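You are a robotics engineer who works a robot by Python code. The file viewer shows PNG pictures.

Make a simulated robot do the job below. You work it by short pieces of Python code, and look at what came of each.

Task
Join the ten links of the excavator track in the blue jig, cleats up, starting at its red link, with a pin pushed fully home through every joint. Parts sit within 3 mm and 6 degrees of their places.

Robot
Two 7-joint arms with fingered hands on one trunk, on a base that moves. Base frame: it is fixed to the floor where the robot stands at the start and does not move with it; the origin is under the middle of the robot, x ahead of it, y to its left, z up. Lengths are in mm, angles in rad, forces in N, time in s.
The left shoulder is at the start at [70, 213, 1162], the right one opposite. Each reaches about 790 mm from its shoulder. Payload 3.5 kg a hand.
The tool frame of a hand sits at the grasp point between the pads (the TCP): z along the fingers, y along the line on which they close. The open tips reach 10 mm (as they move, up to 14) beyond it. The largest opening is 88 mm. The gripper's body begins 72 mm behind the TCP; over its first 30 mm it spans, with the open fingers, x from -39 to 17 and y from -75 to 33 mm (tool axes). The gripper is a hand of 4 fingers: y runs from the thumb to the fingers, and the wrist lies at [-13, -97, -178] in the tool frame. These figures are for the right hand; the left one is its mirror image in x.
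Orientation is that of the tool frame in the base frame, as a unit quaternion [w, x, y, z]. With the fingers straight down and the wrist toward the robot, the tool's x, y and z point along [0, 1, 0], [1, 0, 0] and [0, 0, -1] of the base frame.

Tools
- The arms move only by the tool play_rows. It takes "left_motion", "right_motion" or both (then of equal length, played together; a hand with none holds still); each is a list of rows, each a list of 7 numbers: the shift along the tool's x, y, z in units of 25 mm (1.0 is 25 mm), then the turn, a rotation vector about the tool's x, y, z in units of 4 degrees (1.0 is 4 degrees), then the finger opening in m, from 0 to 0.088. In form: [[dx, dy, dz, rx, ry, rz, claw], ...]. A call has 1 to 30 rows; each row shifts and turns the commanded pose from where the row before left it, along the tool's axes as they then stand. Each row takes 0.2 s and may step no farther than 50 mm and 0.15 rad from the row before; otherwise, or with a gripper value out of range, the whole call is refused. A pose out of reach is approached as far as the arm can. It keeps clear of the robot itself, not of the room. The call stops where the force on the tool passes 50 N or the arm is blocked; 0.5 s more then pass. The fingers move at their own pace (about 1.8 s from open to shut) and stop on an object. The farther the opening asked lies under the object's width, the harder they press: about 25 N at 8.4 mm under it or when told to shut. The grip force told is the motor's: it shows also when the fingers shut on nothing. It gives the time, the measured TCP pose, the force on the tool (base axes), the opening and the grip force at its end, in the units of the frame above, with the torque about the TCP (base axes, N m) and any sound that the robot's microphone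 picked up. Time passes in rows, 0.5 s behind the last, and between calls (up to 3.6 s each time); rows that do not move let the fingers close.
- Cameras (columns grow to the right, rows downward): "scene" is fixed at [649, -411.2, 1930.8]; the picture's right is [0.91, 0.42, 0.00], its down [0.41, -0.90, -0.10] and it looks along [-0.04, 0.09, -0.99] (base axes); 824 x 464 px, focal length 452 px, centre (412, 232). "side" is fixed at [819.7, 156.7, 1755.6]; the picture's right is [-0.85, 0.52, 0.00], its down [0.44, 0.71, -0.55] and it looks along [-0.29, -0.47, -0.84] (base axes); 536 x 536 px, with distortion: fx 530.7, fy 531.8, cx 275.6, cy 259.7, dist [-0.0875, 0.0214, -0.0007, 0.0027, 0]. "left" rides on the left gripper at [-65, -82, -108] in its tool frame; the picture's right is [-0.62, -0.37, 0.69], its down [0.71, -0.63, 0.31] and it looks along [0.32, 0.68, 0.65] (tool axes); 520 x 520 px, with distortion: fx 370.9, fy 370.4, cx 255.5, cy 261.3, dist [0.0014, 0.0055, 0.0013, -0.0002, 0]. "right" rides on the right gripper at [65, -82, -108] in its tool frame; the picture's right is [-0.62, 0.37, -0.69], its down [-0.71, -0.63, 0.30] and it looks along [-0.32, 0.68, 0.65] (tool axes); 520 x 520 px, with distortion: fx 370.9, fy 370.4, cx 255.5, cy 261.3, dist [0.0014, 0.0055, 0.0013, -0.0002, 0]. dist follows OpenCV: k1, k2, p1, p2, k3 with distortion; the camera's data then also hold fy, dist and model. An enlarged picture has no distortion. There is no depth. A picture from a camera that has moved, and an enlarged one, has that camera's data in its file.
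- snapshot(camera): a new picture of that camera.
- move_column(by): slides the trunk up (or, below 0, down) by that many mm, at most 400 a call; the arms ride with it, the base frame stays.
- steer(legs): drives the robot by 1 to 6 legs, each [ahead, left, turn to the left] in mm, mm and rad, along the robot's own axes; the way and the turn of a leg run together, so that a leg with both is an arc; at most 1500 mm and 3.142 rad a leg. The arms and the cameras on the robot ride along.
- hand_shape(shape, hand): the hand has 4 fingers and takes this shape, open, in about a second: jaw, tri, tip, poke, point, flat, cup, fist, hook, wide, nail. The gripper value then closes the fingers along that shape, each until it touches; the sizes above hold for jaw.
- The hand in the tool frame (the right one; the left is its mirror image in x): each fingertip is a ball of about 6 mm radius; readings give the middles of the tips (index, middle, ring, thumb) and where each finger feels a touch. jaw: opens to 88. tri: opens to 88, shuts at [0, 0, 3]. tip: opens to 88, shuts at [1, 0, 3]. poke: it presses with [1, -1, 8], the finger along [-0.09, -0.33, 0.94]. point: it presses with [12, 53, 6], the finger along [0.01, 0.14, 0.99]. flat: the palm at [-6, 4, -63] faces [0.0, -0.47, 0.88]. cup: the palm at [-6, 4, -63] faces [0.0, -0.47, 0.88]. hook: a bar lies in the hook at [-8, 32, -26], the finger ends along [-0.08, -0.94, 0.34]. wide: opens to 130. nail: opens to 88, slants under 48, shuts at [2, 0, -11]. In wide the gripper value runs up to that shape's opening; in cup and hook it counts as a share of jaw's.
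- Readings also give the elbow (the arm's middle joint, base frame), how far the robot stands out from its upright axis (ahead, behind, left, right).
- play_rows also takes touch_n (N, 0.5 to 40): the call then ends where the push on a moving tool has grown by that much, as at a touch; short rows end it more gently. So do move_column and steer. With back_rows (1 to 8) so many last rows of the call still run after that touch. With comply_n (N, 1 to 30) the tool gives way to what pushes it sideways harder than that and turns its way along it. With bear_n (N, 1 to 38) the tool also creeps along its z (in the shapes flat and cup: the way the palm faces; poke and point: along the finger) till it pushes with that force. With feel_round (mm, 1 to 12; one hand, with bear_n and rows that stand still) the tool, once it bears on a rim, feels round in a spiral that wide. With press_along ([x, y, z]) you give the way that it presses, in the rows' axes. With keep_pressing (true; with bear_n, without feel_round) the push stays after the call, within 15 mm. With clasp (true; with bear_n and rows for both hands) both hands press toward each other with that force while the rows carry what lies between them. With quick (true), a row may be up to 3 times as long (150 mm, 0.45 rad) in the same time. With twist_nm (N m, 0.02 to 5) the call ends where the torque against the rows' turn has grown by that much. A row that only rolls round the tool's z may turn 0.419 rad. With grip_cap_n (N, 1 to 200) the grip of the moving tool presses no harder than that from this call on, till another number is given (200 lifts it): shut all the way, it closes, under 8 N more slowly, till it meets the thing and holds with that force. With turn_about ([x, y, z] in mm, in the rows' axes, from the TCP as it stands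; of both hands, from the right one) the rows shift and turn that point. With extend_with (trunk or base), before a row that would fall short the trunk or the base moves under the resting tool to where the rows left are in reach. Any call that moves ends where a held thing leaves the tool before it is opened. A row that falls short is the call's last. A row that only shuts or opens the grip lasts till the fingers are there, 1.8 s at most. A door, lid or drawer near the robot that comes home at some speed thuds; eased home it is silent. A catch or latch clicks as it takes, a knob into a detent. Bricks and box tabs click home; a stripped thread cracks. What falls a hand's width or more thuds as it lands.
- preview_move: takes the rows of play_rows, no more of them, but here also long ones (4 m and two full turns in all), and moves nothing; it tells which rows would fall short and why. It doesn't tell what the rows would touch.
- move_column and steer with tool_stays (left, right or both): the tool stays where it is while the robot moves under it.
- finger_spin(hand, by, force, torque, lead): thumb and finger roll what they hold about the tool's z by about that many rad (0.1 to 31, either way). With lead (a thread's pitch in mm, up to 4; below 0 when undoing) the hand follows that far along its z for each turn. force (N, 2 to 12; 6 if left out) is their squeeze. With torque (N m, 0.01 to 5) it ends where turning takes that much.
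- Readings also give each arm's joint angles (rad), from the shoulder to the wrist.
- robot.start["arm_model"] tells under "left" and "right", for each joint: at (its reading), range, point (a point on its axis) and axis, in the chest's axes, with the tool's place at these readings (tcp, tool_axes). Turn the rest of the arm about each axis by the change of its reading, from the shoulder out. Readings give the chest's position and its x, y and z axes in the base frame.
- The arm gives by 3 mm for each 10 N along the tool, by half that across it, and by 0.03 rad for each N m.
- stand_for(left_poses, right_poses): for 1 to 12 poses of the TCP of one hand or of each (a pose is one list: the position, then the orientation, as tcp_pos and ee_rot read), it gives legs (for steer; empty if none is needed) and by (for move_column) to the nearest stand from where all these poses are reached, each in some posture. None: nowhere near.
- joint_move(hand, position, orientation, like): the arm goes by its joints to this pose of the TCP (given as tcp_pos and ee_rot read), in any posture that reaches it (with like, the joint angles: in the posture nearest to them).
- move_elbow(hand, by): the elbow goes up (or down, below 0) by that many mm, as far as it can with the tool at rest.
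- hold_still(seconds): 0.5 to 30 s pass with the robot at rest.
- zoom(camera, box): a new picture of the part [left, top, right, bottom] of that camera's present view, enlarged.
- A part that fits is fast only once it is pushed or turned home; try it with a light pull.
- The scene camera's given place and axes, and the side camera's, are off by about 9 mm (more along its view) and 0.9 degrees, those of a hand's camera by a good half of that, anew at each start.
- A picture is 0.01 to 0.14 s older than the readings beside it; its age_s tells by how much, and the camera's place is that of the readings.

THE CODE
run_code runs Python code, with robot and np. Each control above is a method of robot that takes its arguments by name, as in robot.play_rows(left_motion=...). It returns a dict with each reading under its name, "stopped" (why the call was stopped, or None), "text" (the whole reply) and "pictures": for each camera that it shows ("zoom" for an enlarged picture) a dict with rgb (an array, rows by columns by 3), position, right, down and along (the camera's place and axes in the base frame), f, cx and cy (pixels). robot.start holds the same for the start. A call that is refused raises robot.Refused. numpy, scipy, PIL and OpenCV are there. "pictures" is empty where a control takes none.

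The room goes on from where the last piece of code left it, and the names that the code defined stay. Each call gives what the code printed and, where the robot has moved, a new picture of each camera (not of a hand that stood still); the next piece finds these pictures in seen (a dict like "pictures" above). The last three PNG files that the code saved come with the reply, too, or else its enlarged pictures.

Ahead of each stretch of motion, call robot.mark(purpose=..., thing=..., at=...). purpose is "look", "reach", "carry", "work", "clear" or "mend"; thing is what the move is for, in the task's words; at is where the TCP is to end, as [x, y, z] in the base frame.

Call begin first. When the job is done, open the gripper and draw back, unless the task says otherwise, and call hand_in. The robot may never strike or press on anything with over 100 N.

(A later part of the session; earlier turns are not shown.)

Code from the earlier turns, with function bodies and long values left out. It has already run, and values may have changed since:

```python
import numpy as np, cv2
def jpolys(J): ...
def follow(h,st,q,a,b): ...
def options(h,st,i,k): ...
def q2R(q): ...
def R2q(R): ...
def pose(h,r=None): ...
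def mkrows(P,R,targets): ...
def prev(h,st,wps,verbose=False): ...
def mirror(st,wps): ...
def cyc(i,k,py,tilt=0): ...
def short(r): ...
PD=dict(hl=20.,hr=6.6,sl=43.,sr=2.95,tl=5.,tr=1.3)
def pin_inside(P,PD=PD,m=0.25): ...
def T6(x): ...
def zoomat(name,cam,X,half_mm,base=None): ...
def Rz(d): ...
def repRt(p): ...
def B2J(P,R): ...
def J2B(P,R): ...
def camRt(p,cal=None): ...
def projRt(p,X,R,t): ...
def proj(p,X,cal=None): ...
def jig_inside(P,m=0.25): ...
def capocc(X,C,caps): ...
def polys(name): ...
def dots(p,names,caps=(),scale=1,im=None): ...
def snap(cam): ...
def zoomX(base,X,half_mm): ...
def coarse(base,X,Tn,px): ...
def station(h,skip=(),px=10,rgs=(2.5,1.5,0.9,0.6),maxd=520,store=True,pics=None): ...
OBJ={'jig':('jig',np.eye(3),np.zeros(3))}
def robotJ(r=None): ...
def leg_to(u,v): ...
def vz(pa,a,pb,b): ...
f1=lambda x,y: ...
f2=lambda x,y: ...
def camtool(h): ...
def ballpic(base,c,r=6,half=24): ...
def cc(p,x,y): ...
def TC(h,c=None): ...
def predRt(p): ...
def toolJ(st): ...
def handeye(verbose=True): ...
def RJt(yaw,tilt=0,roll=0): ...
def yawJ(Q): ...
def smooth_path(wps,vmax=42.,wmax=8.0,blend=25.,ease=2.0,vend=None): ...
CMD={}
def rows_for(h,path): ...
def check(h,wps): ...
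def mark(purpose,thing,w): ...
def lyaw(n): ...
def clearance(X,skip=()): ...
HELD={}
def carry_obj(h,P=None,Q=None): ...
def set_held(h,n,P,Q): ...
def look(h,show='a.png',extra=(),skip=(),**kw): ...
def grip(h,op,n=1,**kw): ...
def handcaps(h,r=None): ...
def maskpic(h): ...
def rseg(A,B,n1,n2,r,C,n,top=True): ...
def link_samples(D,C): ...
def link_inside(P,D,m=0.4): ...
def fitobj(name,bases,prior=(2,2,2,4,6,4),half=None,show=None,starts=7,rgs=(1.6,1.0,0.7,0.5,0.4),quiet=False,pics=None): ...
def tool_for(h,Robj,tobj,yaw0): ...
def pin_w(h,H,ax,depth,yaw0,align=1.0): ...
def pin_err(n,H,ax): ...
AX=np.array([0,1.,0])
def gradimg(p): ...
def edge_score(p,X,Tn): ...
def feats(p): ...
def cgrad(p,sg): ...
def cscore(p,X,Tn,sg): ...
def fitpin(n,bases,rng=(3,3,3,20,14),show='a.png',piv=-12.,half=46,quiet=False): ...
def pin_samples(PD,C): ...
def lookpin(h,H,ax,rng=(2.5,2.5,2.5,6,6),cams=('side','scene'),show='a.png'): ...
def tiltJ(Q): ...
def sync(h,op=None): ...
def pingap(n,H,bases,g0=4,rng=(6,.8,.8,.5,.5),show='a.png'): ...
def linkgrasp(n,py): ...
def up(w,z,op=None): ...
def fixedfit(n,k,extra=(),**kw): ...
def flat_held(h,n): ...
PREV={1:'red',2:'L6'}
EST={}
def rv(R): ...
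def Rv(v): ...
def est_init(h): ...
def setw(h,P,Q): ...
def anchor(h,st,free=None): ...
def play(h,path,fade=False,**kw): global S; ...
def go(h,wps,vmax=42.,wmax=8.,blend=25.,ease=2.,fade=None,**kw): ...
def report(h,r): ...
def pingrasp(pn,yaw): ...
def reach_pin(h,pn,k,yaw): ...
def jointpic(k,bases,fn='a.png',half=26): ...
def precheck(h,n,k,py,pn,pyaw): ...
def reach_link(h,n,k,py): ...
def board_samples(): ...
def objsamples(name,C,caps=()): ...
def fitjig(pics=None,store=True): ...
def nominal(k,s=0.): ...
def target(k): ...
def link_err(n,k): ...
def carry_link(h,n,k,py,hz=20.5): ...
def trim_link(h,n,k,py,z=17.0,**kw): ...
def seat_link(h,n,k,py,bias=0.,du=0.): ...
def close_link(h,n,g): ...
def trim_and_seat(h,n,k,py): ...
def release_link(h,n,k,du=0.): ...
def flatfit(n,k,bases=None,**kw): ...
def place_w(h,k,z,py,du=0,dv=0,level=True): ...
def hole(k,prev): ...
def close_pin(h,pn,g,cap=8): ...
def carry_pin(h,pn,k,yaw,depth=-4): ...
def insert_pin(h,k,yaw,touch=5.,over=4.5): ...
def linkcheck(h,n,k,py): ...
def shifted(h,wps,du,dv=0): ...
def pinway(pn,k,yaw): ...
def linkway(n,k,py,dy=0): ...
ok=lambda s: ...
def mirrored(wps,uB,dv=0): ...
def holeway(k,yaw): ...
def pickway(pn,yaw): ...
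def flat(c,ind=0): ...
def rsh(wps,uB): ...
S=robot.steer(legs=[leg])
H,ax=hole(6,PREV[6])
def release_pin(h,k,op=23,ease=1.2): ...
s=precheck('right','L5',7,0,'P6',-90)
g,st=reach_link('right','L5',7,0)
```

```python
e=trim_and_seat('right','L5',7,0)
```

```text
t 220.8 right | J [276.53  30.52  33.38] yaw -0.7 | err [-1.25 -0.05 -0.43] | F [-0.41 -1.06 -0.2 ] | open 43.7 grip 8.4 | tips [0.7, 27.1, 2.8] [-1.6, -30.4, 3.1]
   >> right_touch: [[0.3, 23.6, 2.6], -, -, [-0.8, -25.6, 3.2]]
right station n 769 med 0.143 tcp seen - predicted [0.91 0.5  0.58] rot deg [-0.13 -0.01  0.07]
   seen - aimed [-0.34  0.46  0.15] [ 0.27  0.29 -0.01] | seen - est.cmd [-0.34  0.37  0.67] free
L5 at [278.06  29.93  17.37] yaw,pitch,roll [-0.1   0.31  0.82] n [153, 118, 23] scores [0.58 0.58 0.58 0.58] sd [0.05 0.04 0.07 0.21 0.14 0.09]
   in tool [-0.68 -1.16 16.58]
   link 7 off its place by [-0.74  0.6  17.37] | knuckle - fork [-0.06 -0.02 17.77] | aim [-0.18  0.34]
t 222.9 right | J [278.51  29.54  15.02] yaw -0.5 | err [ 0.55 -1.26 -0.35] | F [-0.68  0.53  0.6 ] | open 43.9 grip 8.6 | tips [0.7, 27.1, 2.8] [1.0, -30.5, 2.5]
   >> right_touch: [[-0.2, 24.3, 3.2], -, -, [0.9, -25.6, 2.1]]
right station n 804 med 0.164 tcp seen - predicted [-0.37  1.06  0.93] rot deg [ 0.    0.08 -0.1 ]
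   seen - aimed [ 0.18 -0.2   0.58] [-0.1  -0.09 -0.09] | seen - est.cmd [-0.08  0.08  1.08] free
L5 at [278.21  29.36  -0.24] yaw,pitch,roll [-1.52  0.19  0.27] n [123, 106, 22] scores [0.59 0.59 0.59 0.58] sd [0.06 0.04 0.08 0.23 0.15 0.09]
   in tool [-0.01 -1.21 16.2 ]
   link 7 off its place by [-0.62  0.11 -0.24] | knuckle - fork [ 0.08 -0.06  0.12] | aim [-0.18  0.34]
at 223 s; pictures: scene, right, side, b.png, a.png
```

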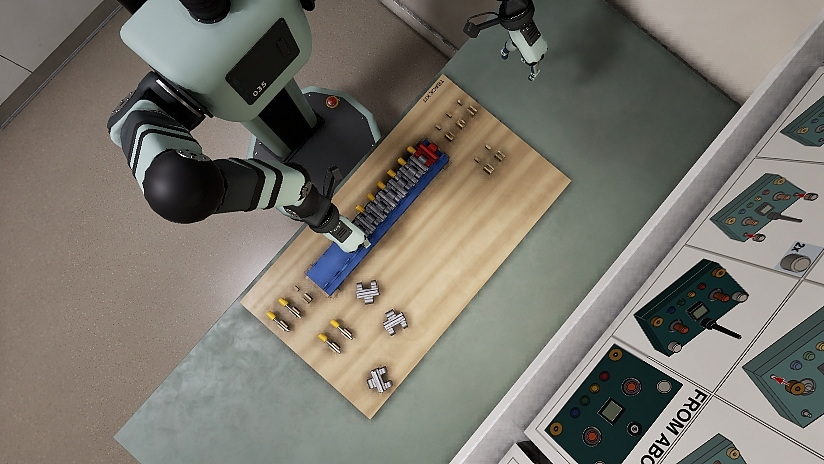

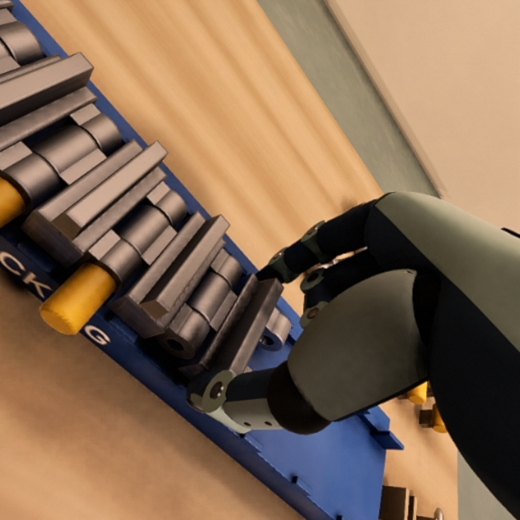

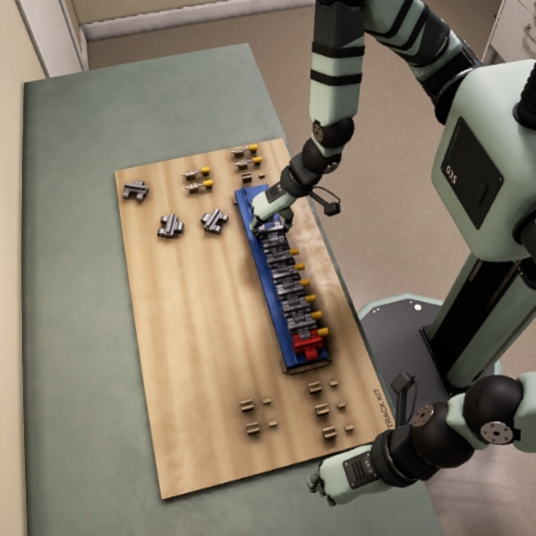

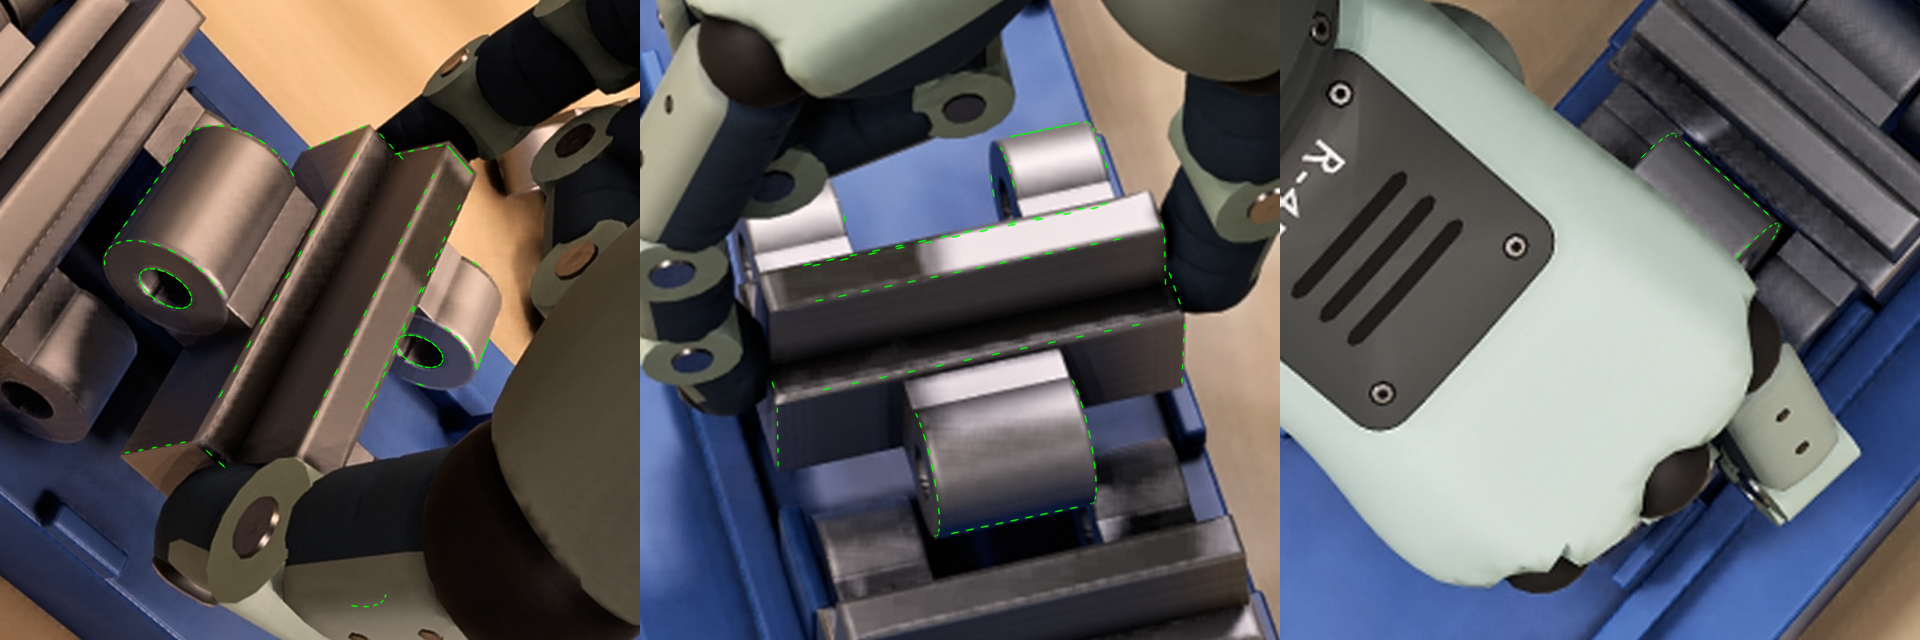

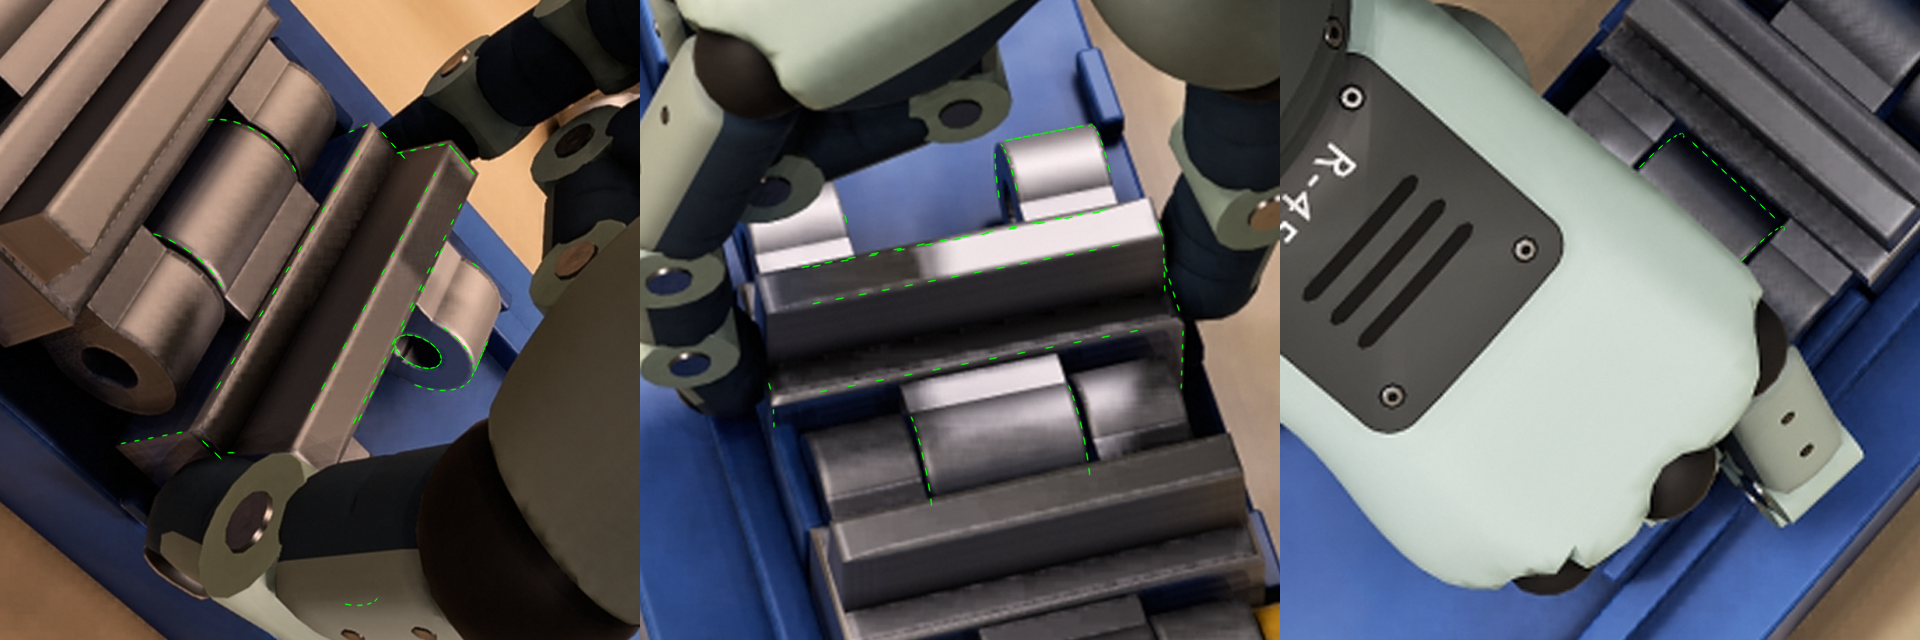

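```python
_pingrasp=pingrasp
def pingrasp(pn,yaw):
    g=_pingrasp(pn,yaw);g[1]-=1.3;return g
PREV[8]='L5'
release_link('right','L5',7)
assert S['right_gripper_width']>45
g,st=reach_pin('right','P6',7,-90)
flatfit('L3',6);flatfit('L5',7)
jointpic(6.5,[snap('side'),snap('scene')],'b.png',half=50)
print(g,CMD['right']['w'])
```

```text
t 223.6 right | J [278.79  29.31  14.82] yaw -0.7 | err [ 0.65 -1.29 -1.13] | F [0.24 0.59 0.3 ] | open 47.9 grip 0.1 | tips [0.4, 28.5, 3.2] [1.0, -31.6, 3.2]
   >> right_touch: [[-0.7, 24.0, 3.1], -, -, [0.2, -26.3, 2.3]]
right station n 787 med 0.159 tcp seen - predicted [-0.28  0.97  0.72] rot deg [-0.07  0.06  0.03]
   seen - aimed [ 0.37 -0.33 -0.41] [-0.17 -0.01 -0.03] | seen - est.cmd [ 0.32 -0.26  0.4 ] free
t 227.3 right | J [498.85  -1.74  -3.97] yaw -90.1 | err [ 0.54 -1.66 -0.26] | F [ 0.48 -0.9  -0.7 ] | open 23.6 grip 0.1 | tips [-0.8, 18.6, 4.6] [-0.3, -18.8, 1.9]
right station n 122 med 0.070 tcp seen - predicted [ 0.54  0.53 -0.18] rot deg [-0.44 -0.21  0.12]
   seen - aimed [ 1.08 -1.13 -0.44] [-0.28 -0.42  0.05] | seen - est.cmd [ 1.08 -1.13 -0.44] free
   pin in tool [14.43 -1.08  1.18]
L3 at [241.67  29.96   0.06] yaw,pitch,roll [-0.05 -0.    0.  ] n [153, 155] scores [0.57 0.57 0.57 0.57] sd [0.04 0.03 0.09 0.13 0.12 0.07]
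   link 6 off its place by [-0.88  0.7   0.06] | knuckle - fork [ 0.   -0.44 -0.16] | aim [-0.23  0.62]
L5 at [277.98  29.42   0.07] yaw,pitch,roll [-1.39  0.14 -0.05] n [154, 159] scores [0.6  0.59 0.59 0.59] sd [0.05 0.03 0.09 0.15 0.17 0.08]
   link 7 off its place by [-0.85  0.22  0.07] | knuckle - fork [ 0.04 -0.07  0.06] | aim [-0.22  0.39]
[498.31  -0.08  -3.71 -90.     0.    26.  ] [499.39  -1.21  -4.14 -89.95  -0.28  26.  ]
at 227 s; pictures: scene, right, side, b.png
```

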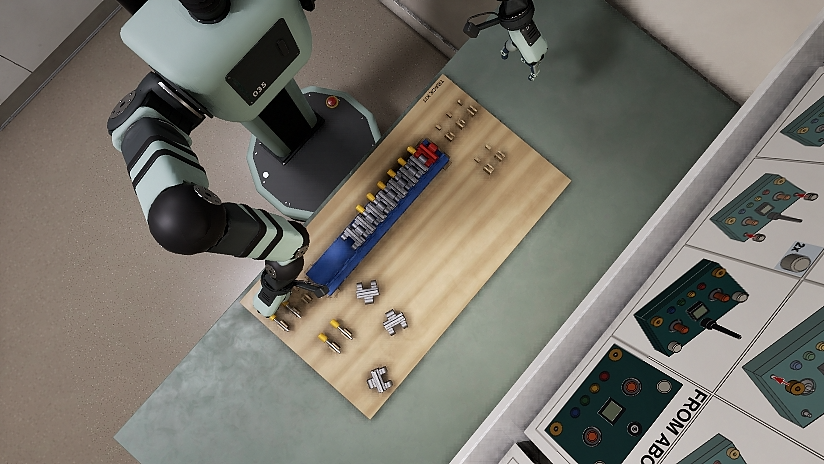

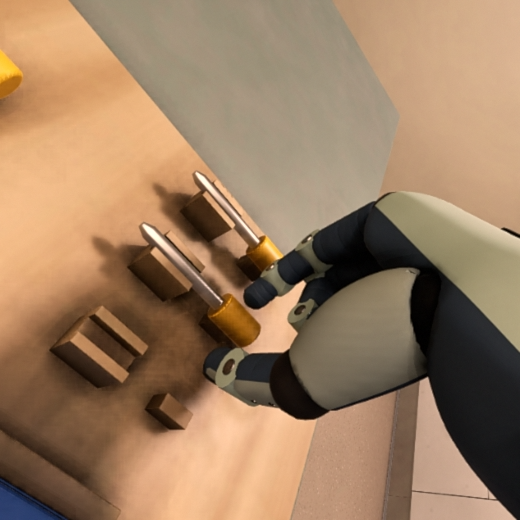

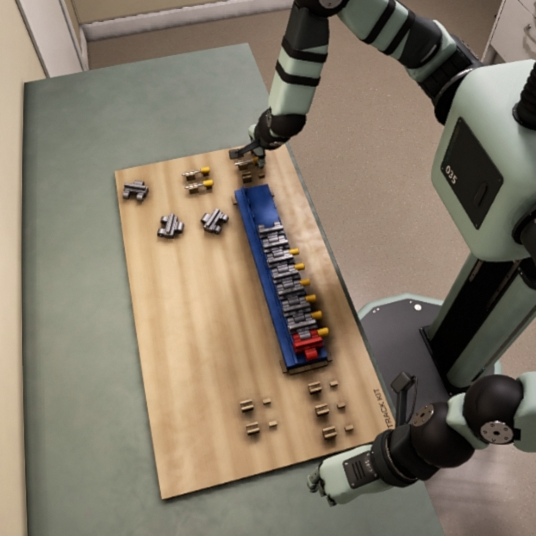

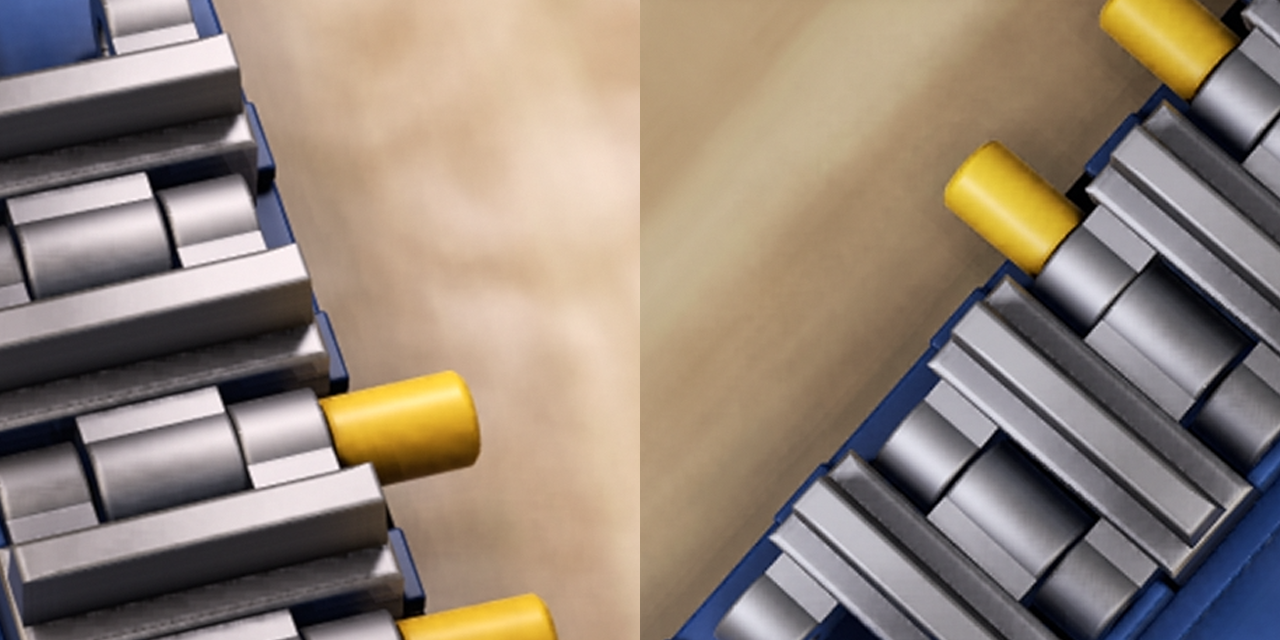

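```python
close_pin('right','P6',g)
assert S['right_gripper_width']>8
H,st=carry_pin('right','P6',7,-90)
```

```text
t 229.4 right | J [498.74  -1.35  -4.37] yaw -90.0 | err [-0.66 -0.15 -0.22] | F [ 0.32 -0.01 -0.3 ] | open 8.3 grip 8.1 | tips [1.3, 7.6, 3.6] [1.0, -12.3, 1.7]
   >> right_touch: [[1.4, 4.9, 2.9], -, -, [0.3, -8.2, 2.8]]
   in tool [14.43 -0.3   1.19]
t 232.7 right | J [260.95 -54.3    9.46] yaw -89.9 | err [ 0.9  -0.37  0.23] | F [ 1.46  0.02 -0.5 ] | open 6.2 grip 8.6 | tips [1.3, 7.6, 3.6] [0.9, -12.6, 3.2]
   >> right_touch: [[1.0, 4.8, 2.1], -, -, [1.3, -7.9, 2.8]]
right station n 649 med 0.116 tcp seen - predicted [-0.82  1.01 -0.62] rot deg [-0.13 -0.05 -0.07]
   seen - aimed [ 0.07  0.64 -0.4 ] [-0.   -0.02 -0.02] | seen - est.cmd [ 0.07  0.64 -0.4 ] free
P6 at [258.5  -39.1    7.14] dir [-1.32  0.74] x [-0.24  1.04 -0.6   1.4  -0.46] scores [(62, 0.6), (59, 0.17), (59, 0.42)]
   in tool [14.19 -1.63  1.7 ]
   tip - hole [-2.29 -3.62 -0.55] head gap 46.90 axis off (u,z) deg [-1.36  0.74]
at 233 s; pictures: scene, right, side, a.png
```

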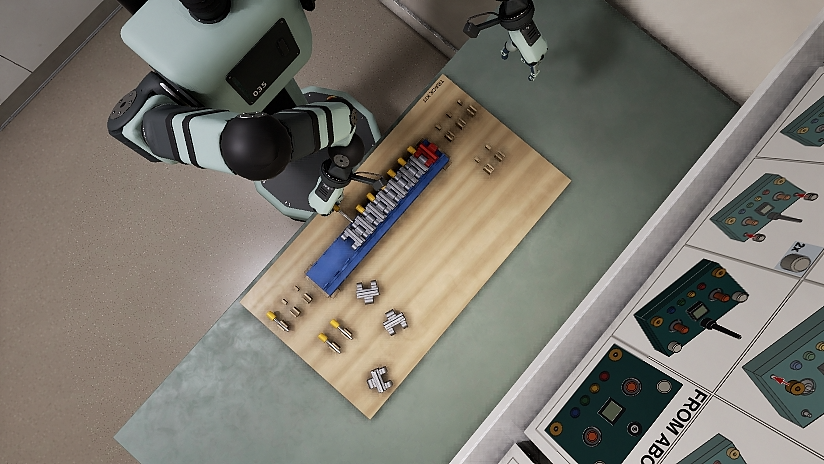

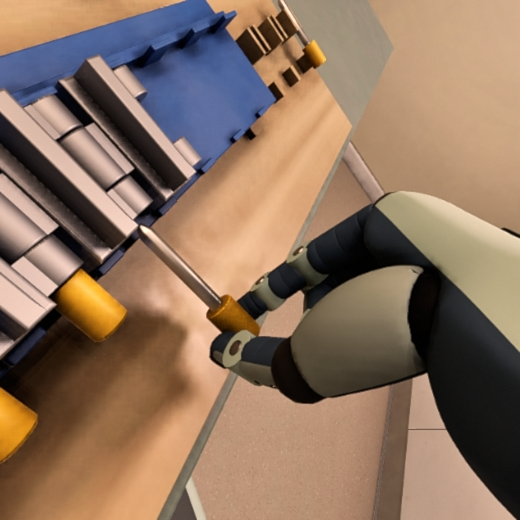

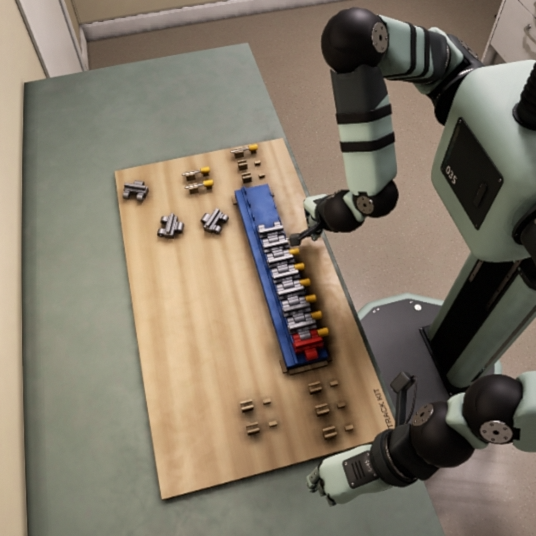

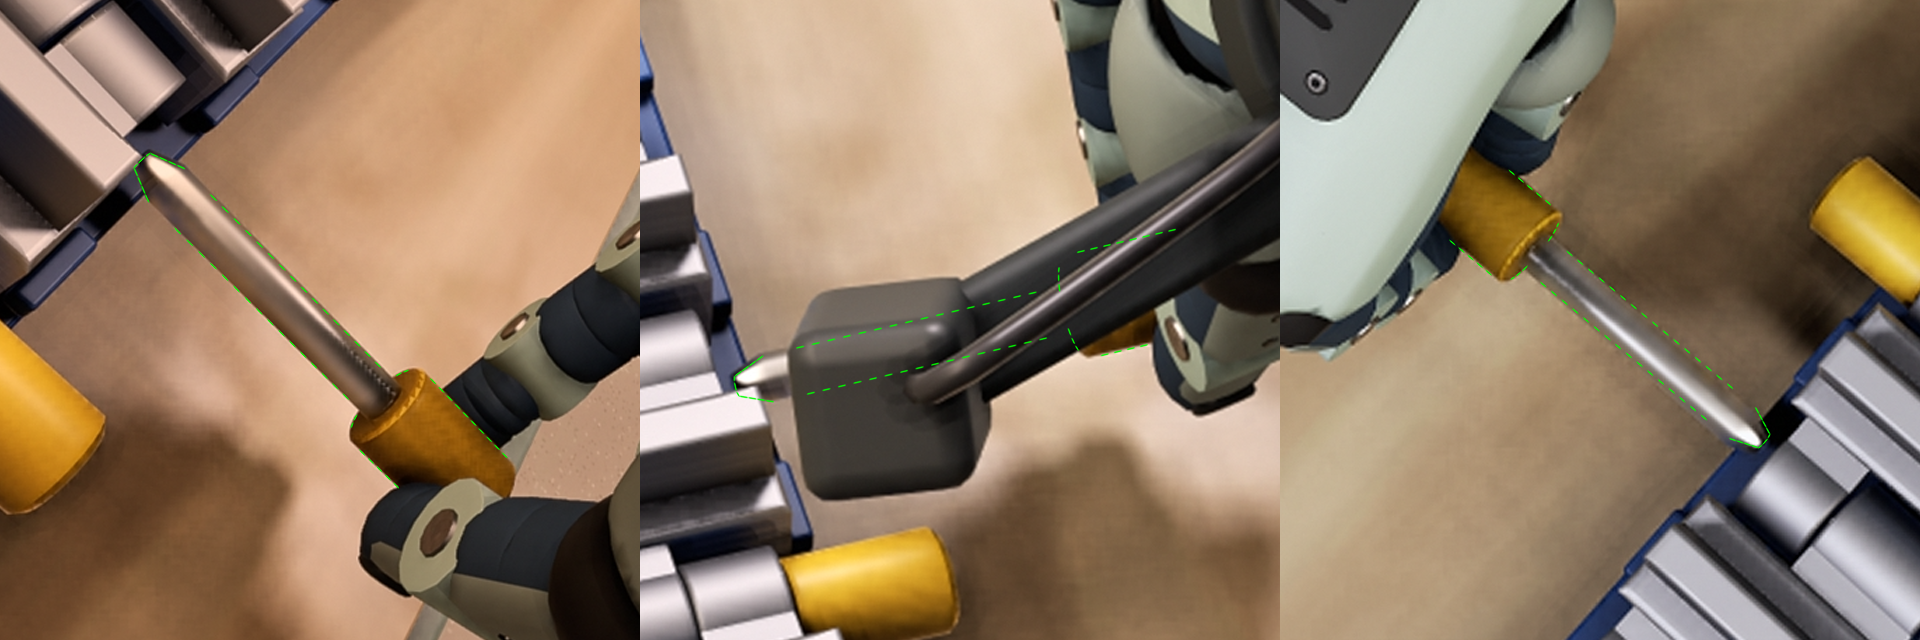

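```python
def insert_pin(h,k,yaw,touch=5.,over=3.8):
    H,ax=hole(k,PREV[k]);n=HELD[h][0];mark('work','pin %d'%k,pin_w(h,H,ax,PD['sl'],yaw));a=pin_w(h,H,ax,0,yaw);L_=PD['sl'];d6=np.r_[ax,0,0,0]
    r=play(h,[a+d6*d for d in[-2.8,-1.4,0.8,4,9,14,19,24,29,33,36.5,39.5,42]+list(np.arange(L_+0.5,L_+over+.1,1.1))],touch_n=touch)
    st=station(h,skip=[n]);anchor(h,st,free=False);P,Q=toolJ(st);carry_obj(h,P,Q);pin_err(n,H,ax)
    jointpic(k,[st['pics'][0],snap('side'),snap('scene')]);return st
st=insert_pin('right',7,-90)
```

```text
t 236.9 right | J [260.73  -6.98   8.97] yaw -91.3 | err [-0.36 -4.37 -1.16] | F [-0.38 -2.2  -0.1 ] | open 6.5 grip 8.2 | tips [0.9, 8.8, 4.4] [0.4, -11.1, 2.7]
   >> right_touch: [[1.3, 3.8, 2.7], -, -, [-0.4, -7.8, 3.8]]
   >> stopped in row 17 (right hand): the force on the tool changed by as much as was asked; the commanded pose now lies on the row's line, as far along as the tool got
right station n 941 med 0.174 tcp seen - predicted [0.36 1.05 0.17] rot deg [ 0.25 -0.26 -0.02]
   seen - aimed [0.36 1.05 0.17] [ 0.25 -0.26 -0.02] | seen - est.cmd [0.36 1.05 0.17] 
   tip - hole [ 0.   43.79 -0.81] head gap -0.49 axis off (u,z) deg [-0.04  0.2 ]
at 237 s; pictures: scene, right, side, a.png
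```

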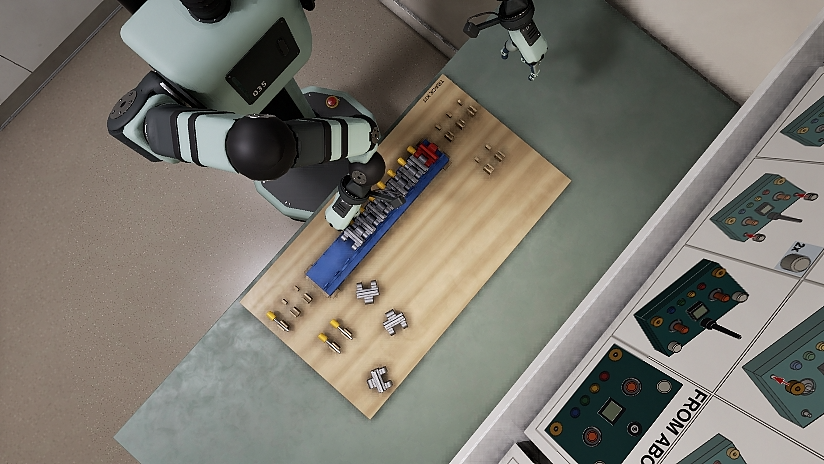

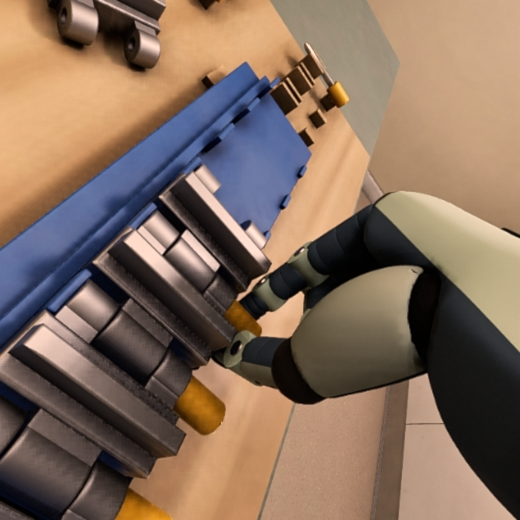

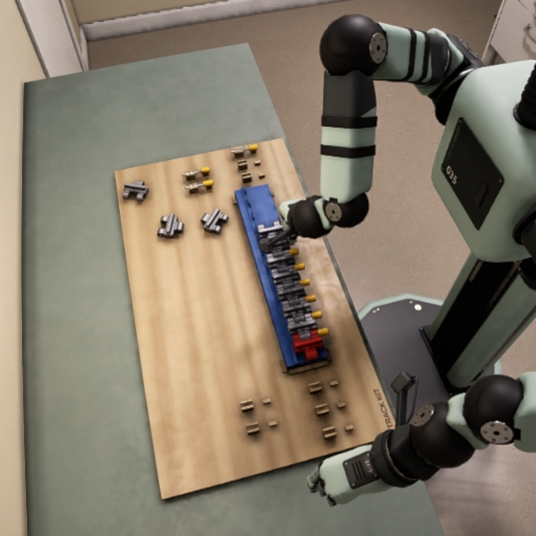

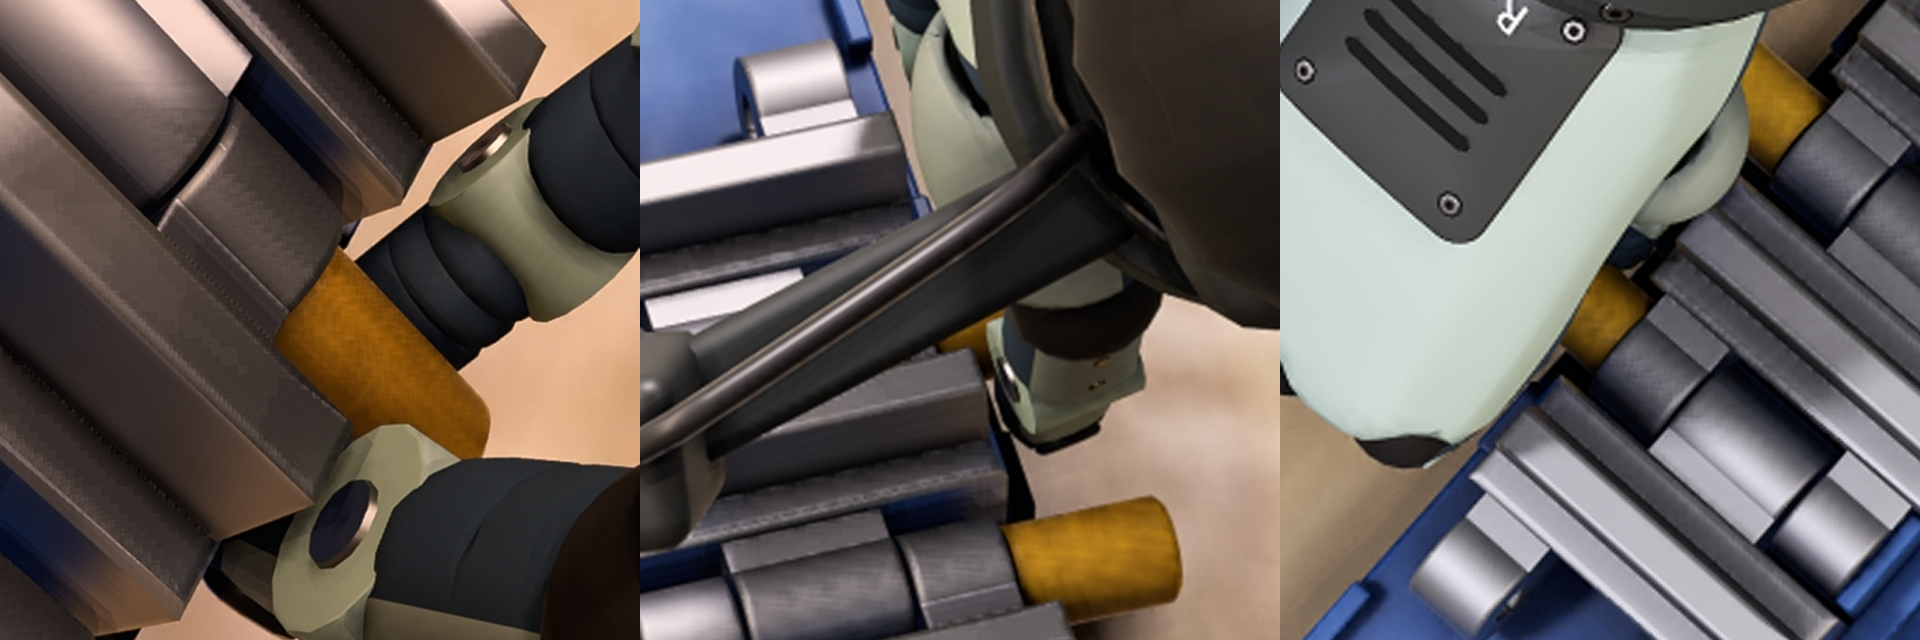

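```python
s=precheck('right','L8',8,0,'P7',-90);print(s);assert ok(s)=='.'
w=release_pin('right',7,ease=0.5)
assert S['right_gripper_width']>15
g,st=reach_link('right','L8',8,0)
jointpic(6.5,[snap('side'),snap('scene')],'b.png',half=50)
print(g,CMD['right']['w'])
```

```text
every row is in reach
t 237.9 right | J [260.83  -5.9   10.58] yaw -91.5 | err [-0.26  0.53  1.45] | F [-0.41 -1.06 -0.1 ] | open 15.9 grip 0.1 | tips [-0.2, 14.9, 4.1] [-0.1, -16.2, 2.8]
right station n 924 med 0.180 tcp seen - predicted [-0.03  0.53 -0.86] rot deg [ 0.13 -0.23  0.08]
   seen - aimed [-0.29  1.05  0.59] [ 0.1  -0.21 -0.03] | seen - est.cmd [0.06 2.11 0.76] free
t 243.2 right | J [368.08 222.02  -5.42] yaw 69.6 | err [ 1.67 -1.25  1.51] | F [0.13 0.25 0.2 ] | open 63.9 grip 0.1 | tips [-0.2, 37.4, 2.6] [0.2, -38.0, 2.9]
right station n 323 med 0.086 tcp seen - predicted [-1.68  2.25 -0.28] rot deg [ 0.14 -0.01 -0.  ]
   seen - aimed [-0.01  1.    1.23] [ 0.15 -0.12 -0.05] | seen - est.cmd [-0.01  1.    1.23] free
   link in tool [ 0.98 -0.34 16.82]
[366.41 223.28  -6.93  69.69   0.    64.  ] [366.4  224.28  -5.7   69.64  -0.18  64.  ]
at 243 s; pictures: scene, right, side, c.png, b.png
```

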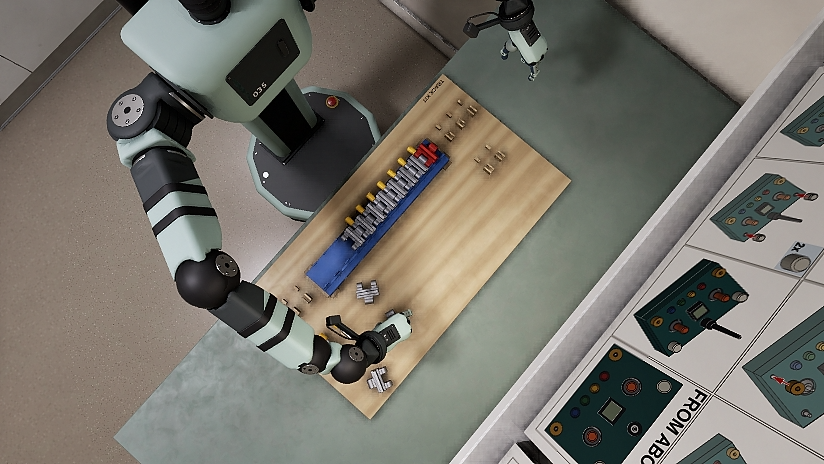

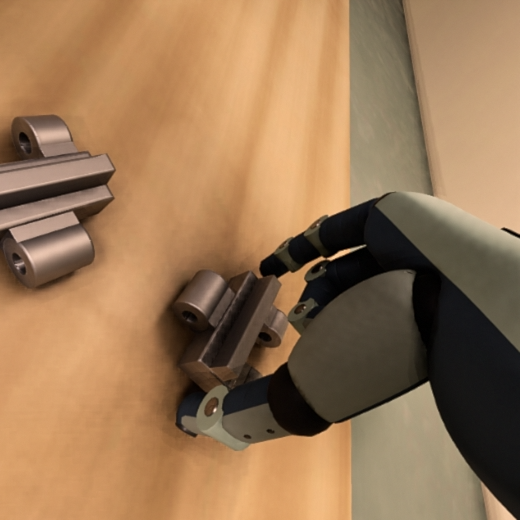

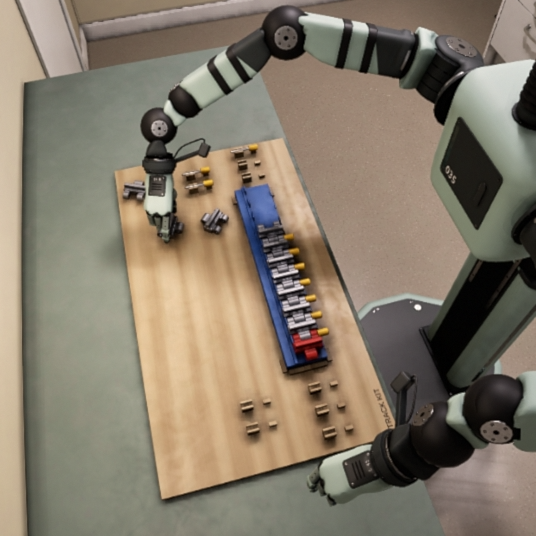

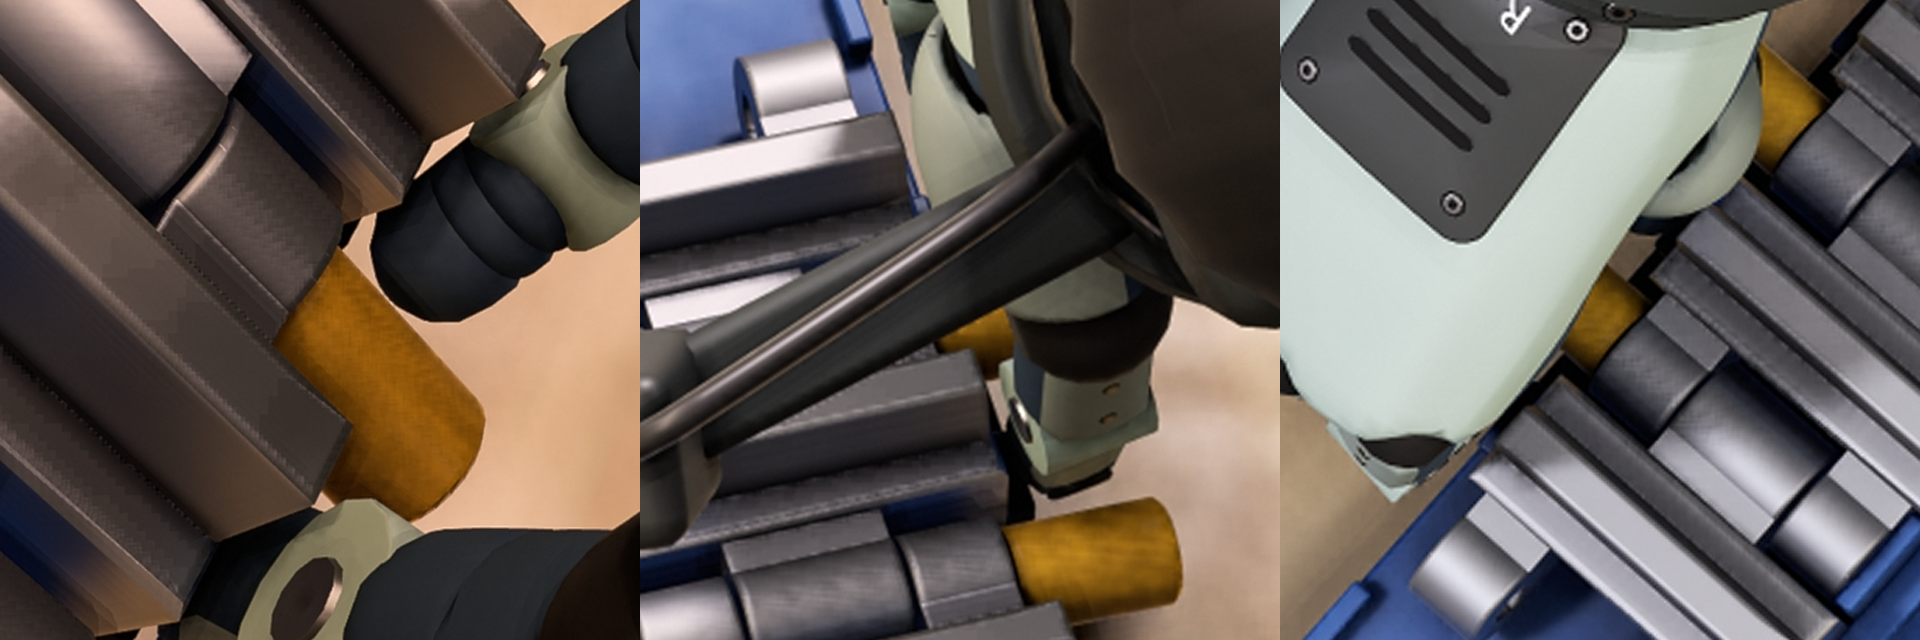

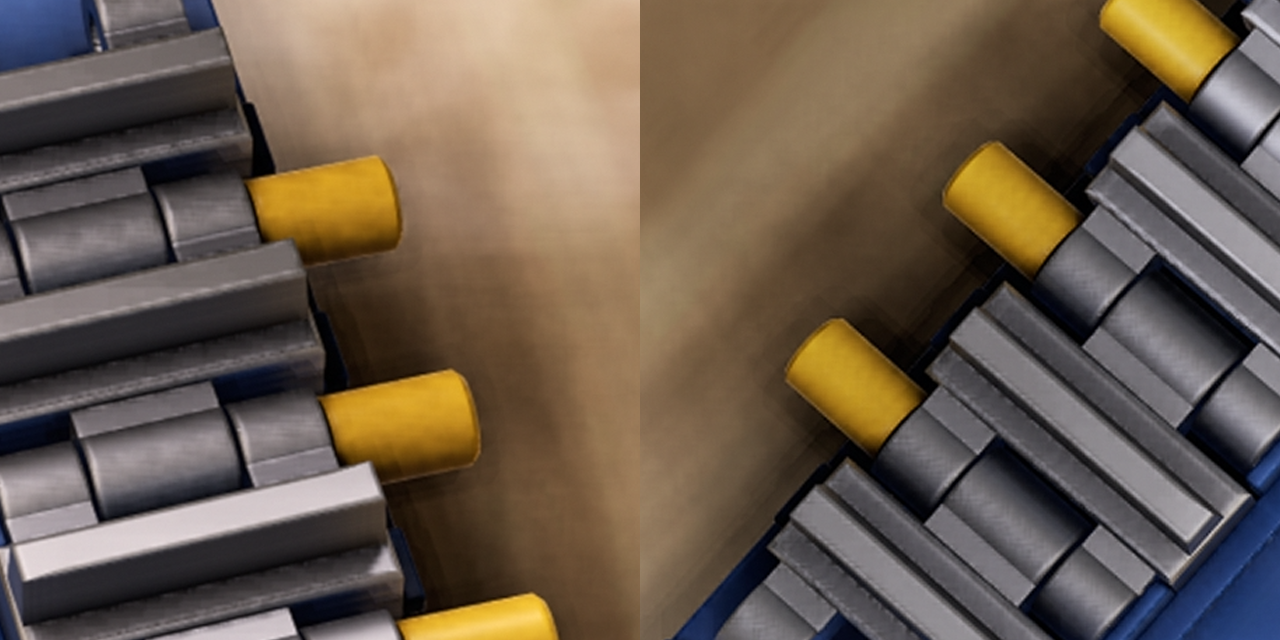

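```python
fitjig();flatfit('L3',6);flatfit('L5',7)
close_link('right','L8',g)
assert 40<S['right_gripper_width']<48
st=carry_link('right','L8',8,0)
```

```text
jig: left end [0.15 0.62] right end [0.15 0.05] yaw -0.08 1199
L3 at [242.69  30.26  -0.18] yaw,pitch,roll [-0.1  -0.05  0.  ] n [150, 149] scores [0.58 0.58 0.58 0.57] sd [0.04 0.03 0.08 0.14 0.14 0.08]
   link 6 off its place by [ 0.1   0.97 -0.18] | knuckle - fork [ 1.02 -0.12 -0.41] | aim [-0.24  0.61]
L5 at [279.    29.92  -0.19] yaw,pitch,roll [-0.48 -0.03 -0.02] n [155, 157] scores [0.58 0.58 0.58 0.02] sd [0.04 0.03 0.08 0.14 0.13 0.08]
   link 7 off its place by [ 0.11  0.69 -0.19] | knuckle - fork [ 0.01 -0.15 -0.02] | aim [0.03 0.53]
t 245.2 right | J [366.28 222.75  -7.64] yaw 69.5 | err [-0.13 -0.53 -0.71] | F [-0.43  0.39 -0.8 ] | open 41.7 grip 4.1 | tips [0.2, 27.1, 3.4] [0.1, -29.1, 1.8]
   >> right_touch: [[-0.2, 23.3, 2.8], -, -, [0.2, -26.2, 3.9]]
t 248.3 right | J [313.81  27.72  34.48] yaw -0.1 | err [-1.41 -1.74 -1.62] | F [ 0.45  0.24 -0.5 ] | open 43.4 grip 6.5 | tips [-0.5, 26.3, 3.1] [-0.1, -30.6, 2.5]
   >> right_touch: [[-0.7, 23.8, 2.9], -, -, [-0.2, -26.3, 1.9]]
right station n 743 med 0.135 tcp seen - predicted [1.31 1.87 1.54] rot deg [-0.05 -0.01 -0.13]
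   seen - aimed [-0.1   0.13 -0.08] [ 0.15 -0.14  0.  ] | seen - est.cmd [-0.1   0.13 -0.08] free
L8 at [315.21  28.07  19.72] yaw,pitch,roll [-0.46 -0.14 -0.27] n [151, 117, 25] scores [0.54 0.53 0.53 0.53] sd [0.05 0.05 0.08 0.25 0.15 0.12]
   in tool [-0.06 -1.56 16.3 ]
   link 8 off its place by [ 0.   -1.08 19.72] | knuckle - fork [-0.11 -1.52 19.85] | aim [0.03 0.31]
at 248 s; pictures: scene, right, side, a.png
```

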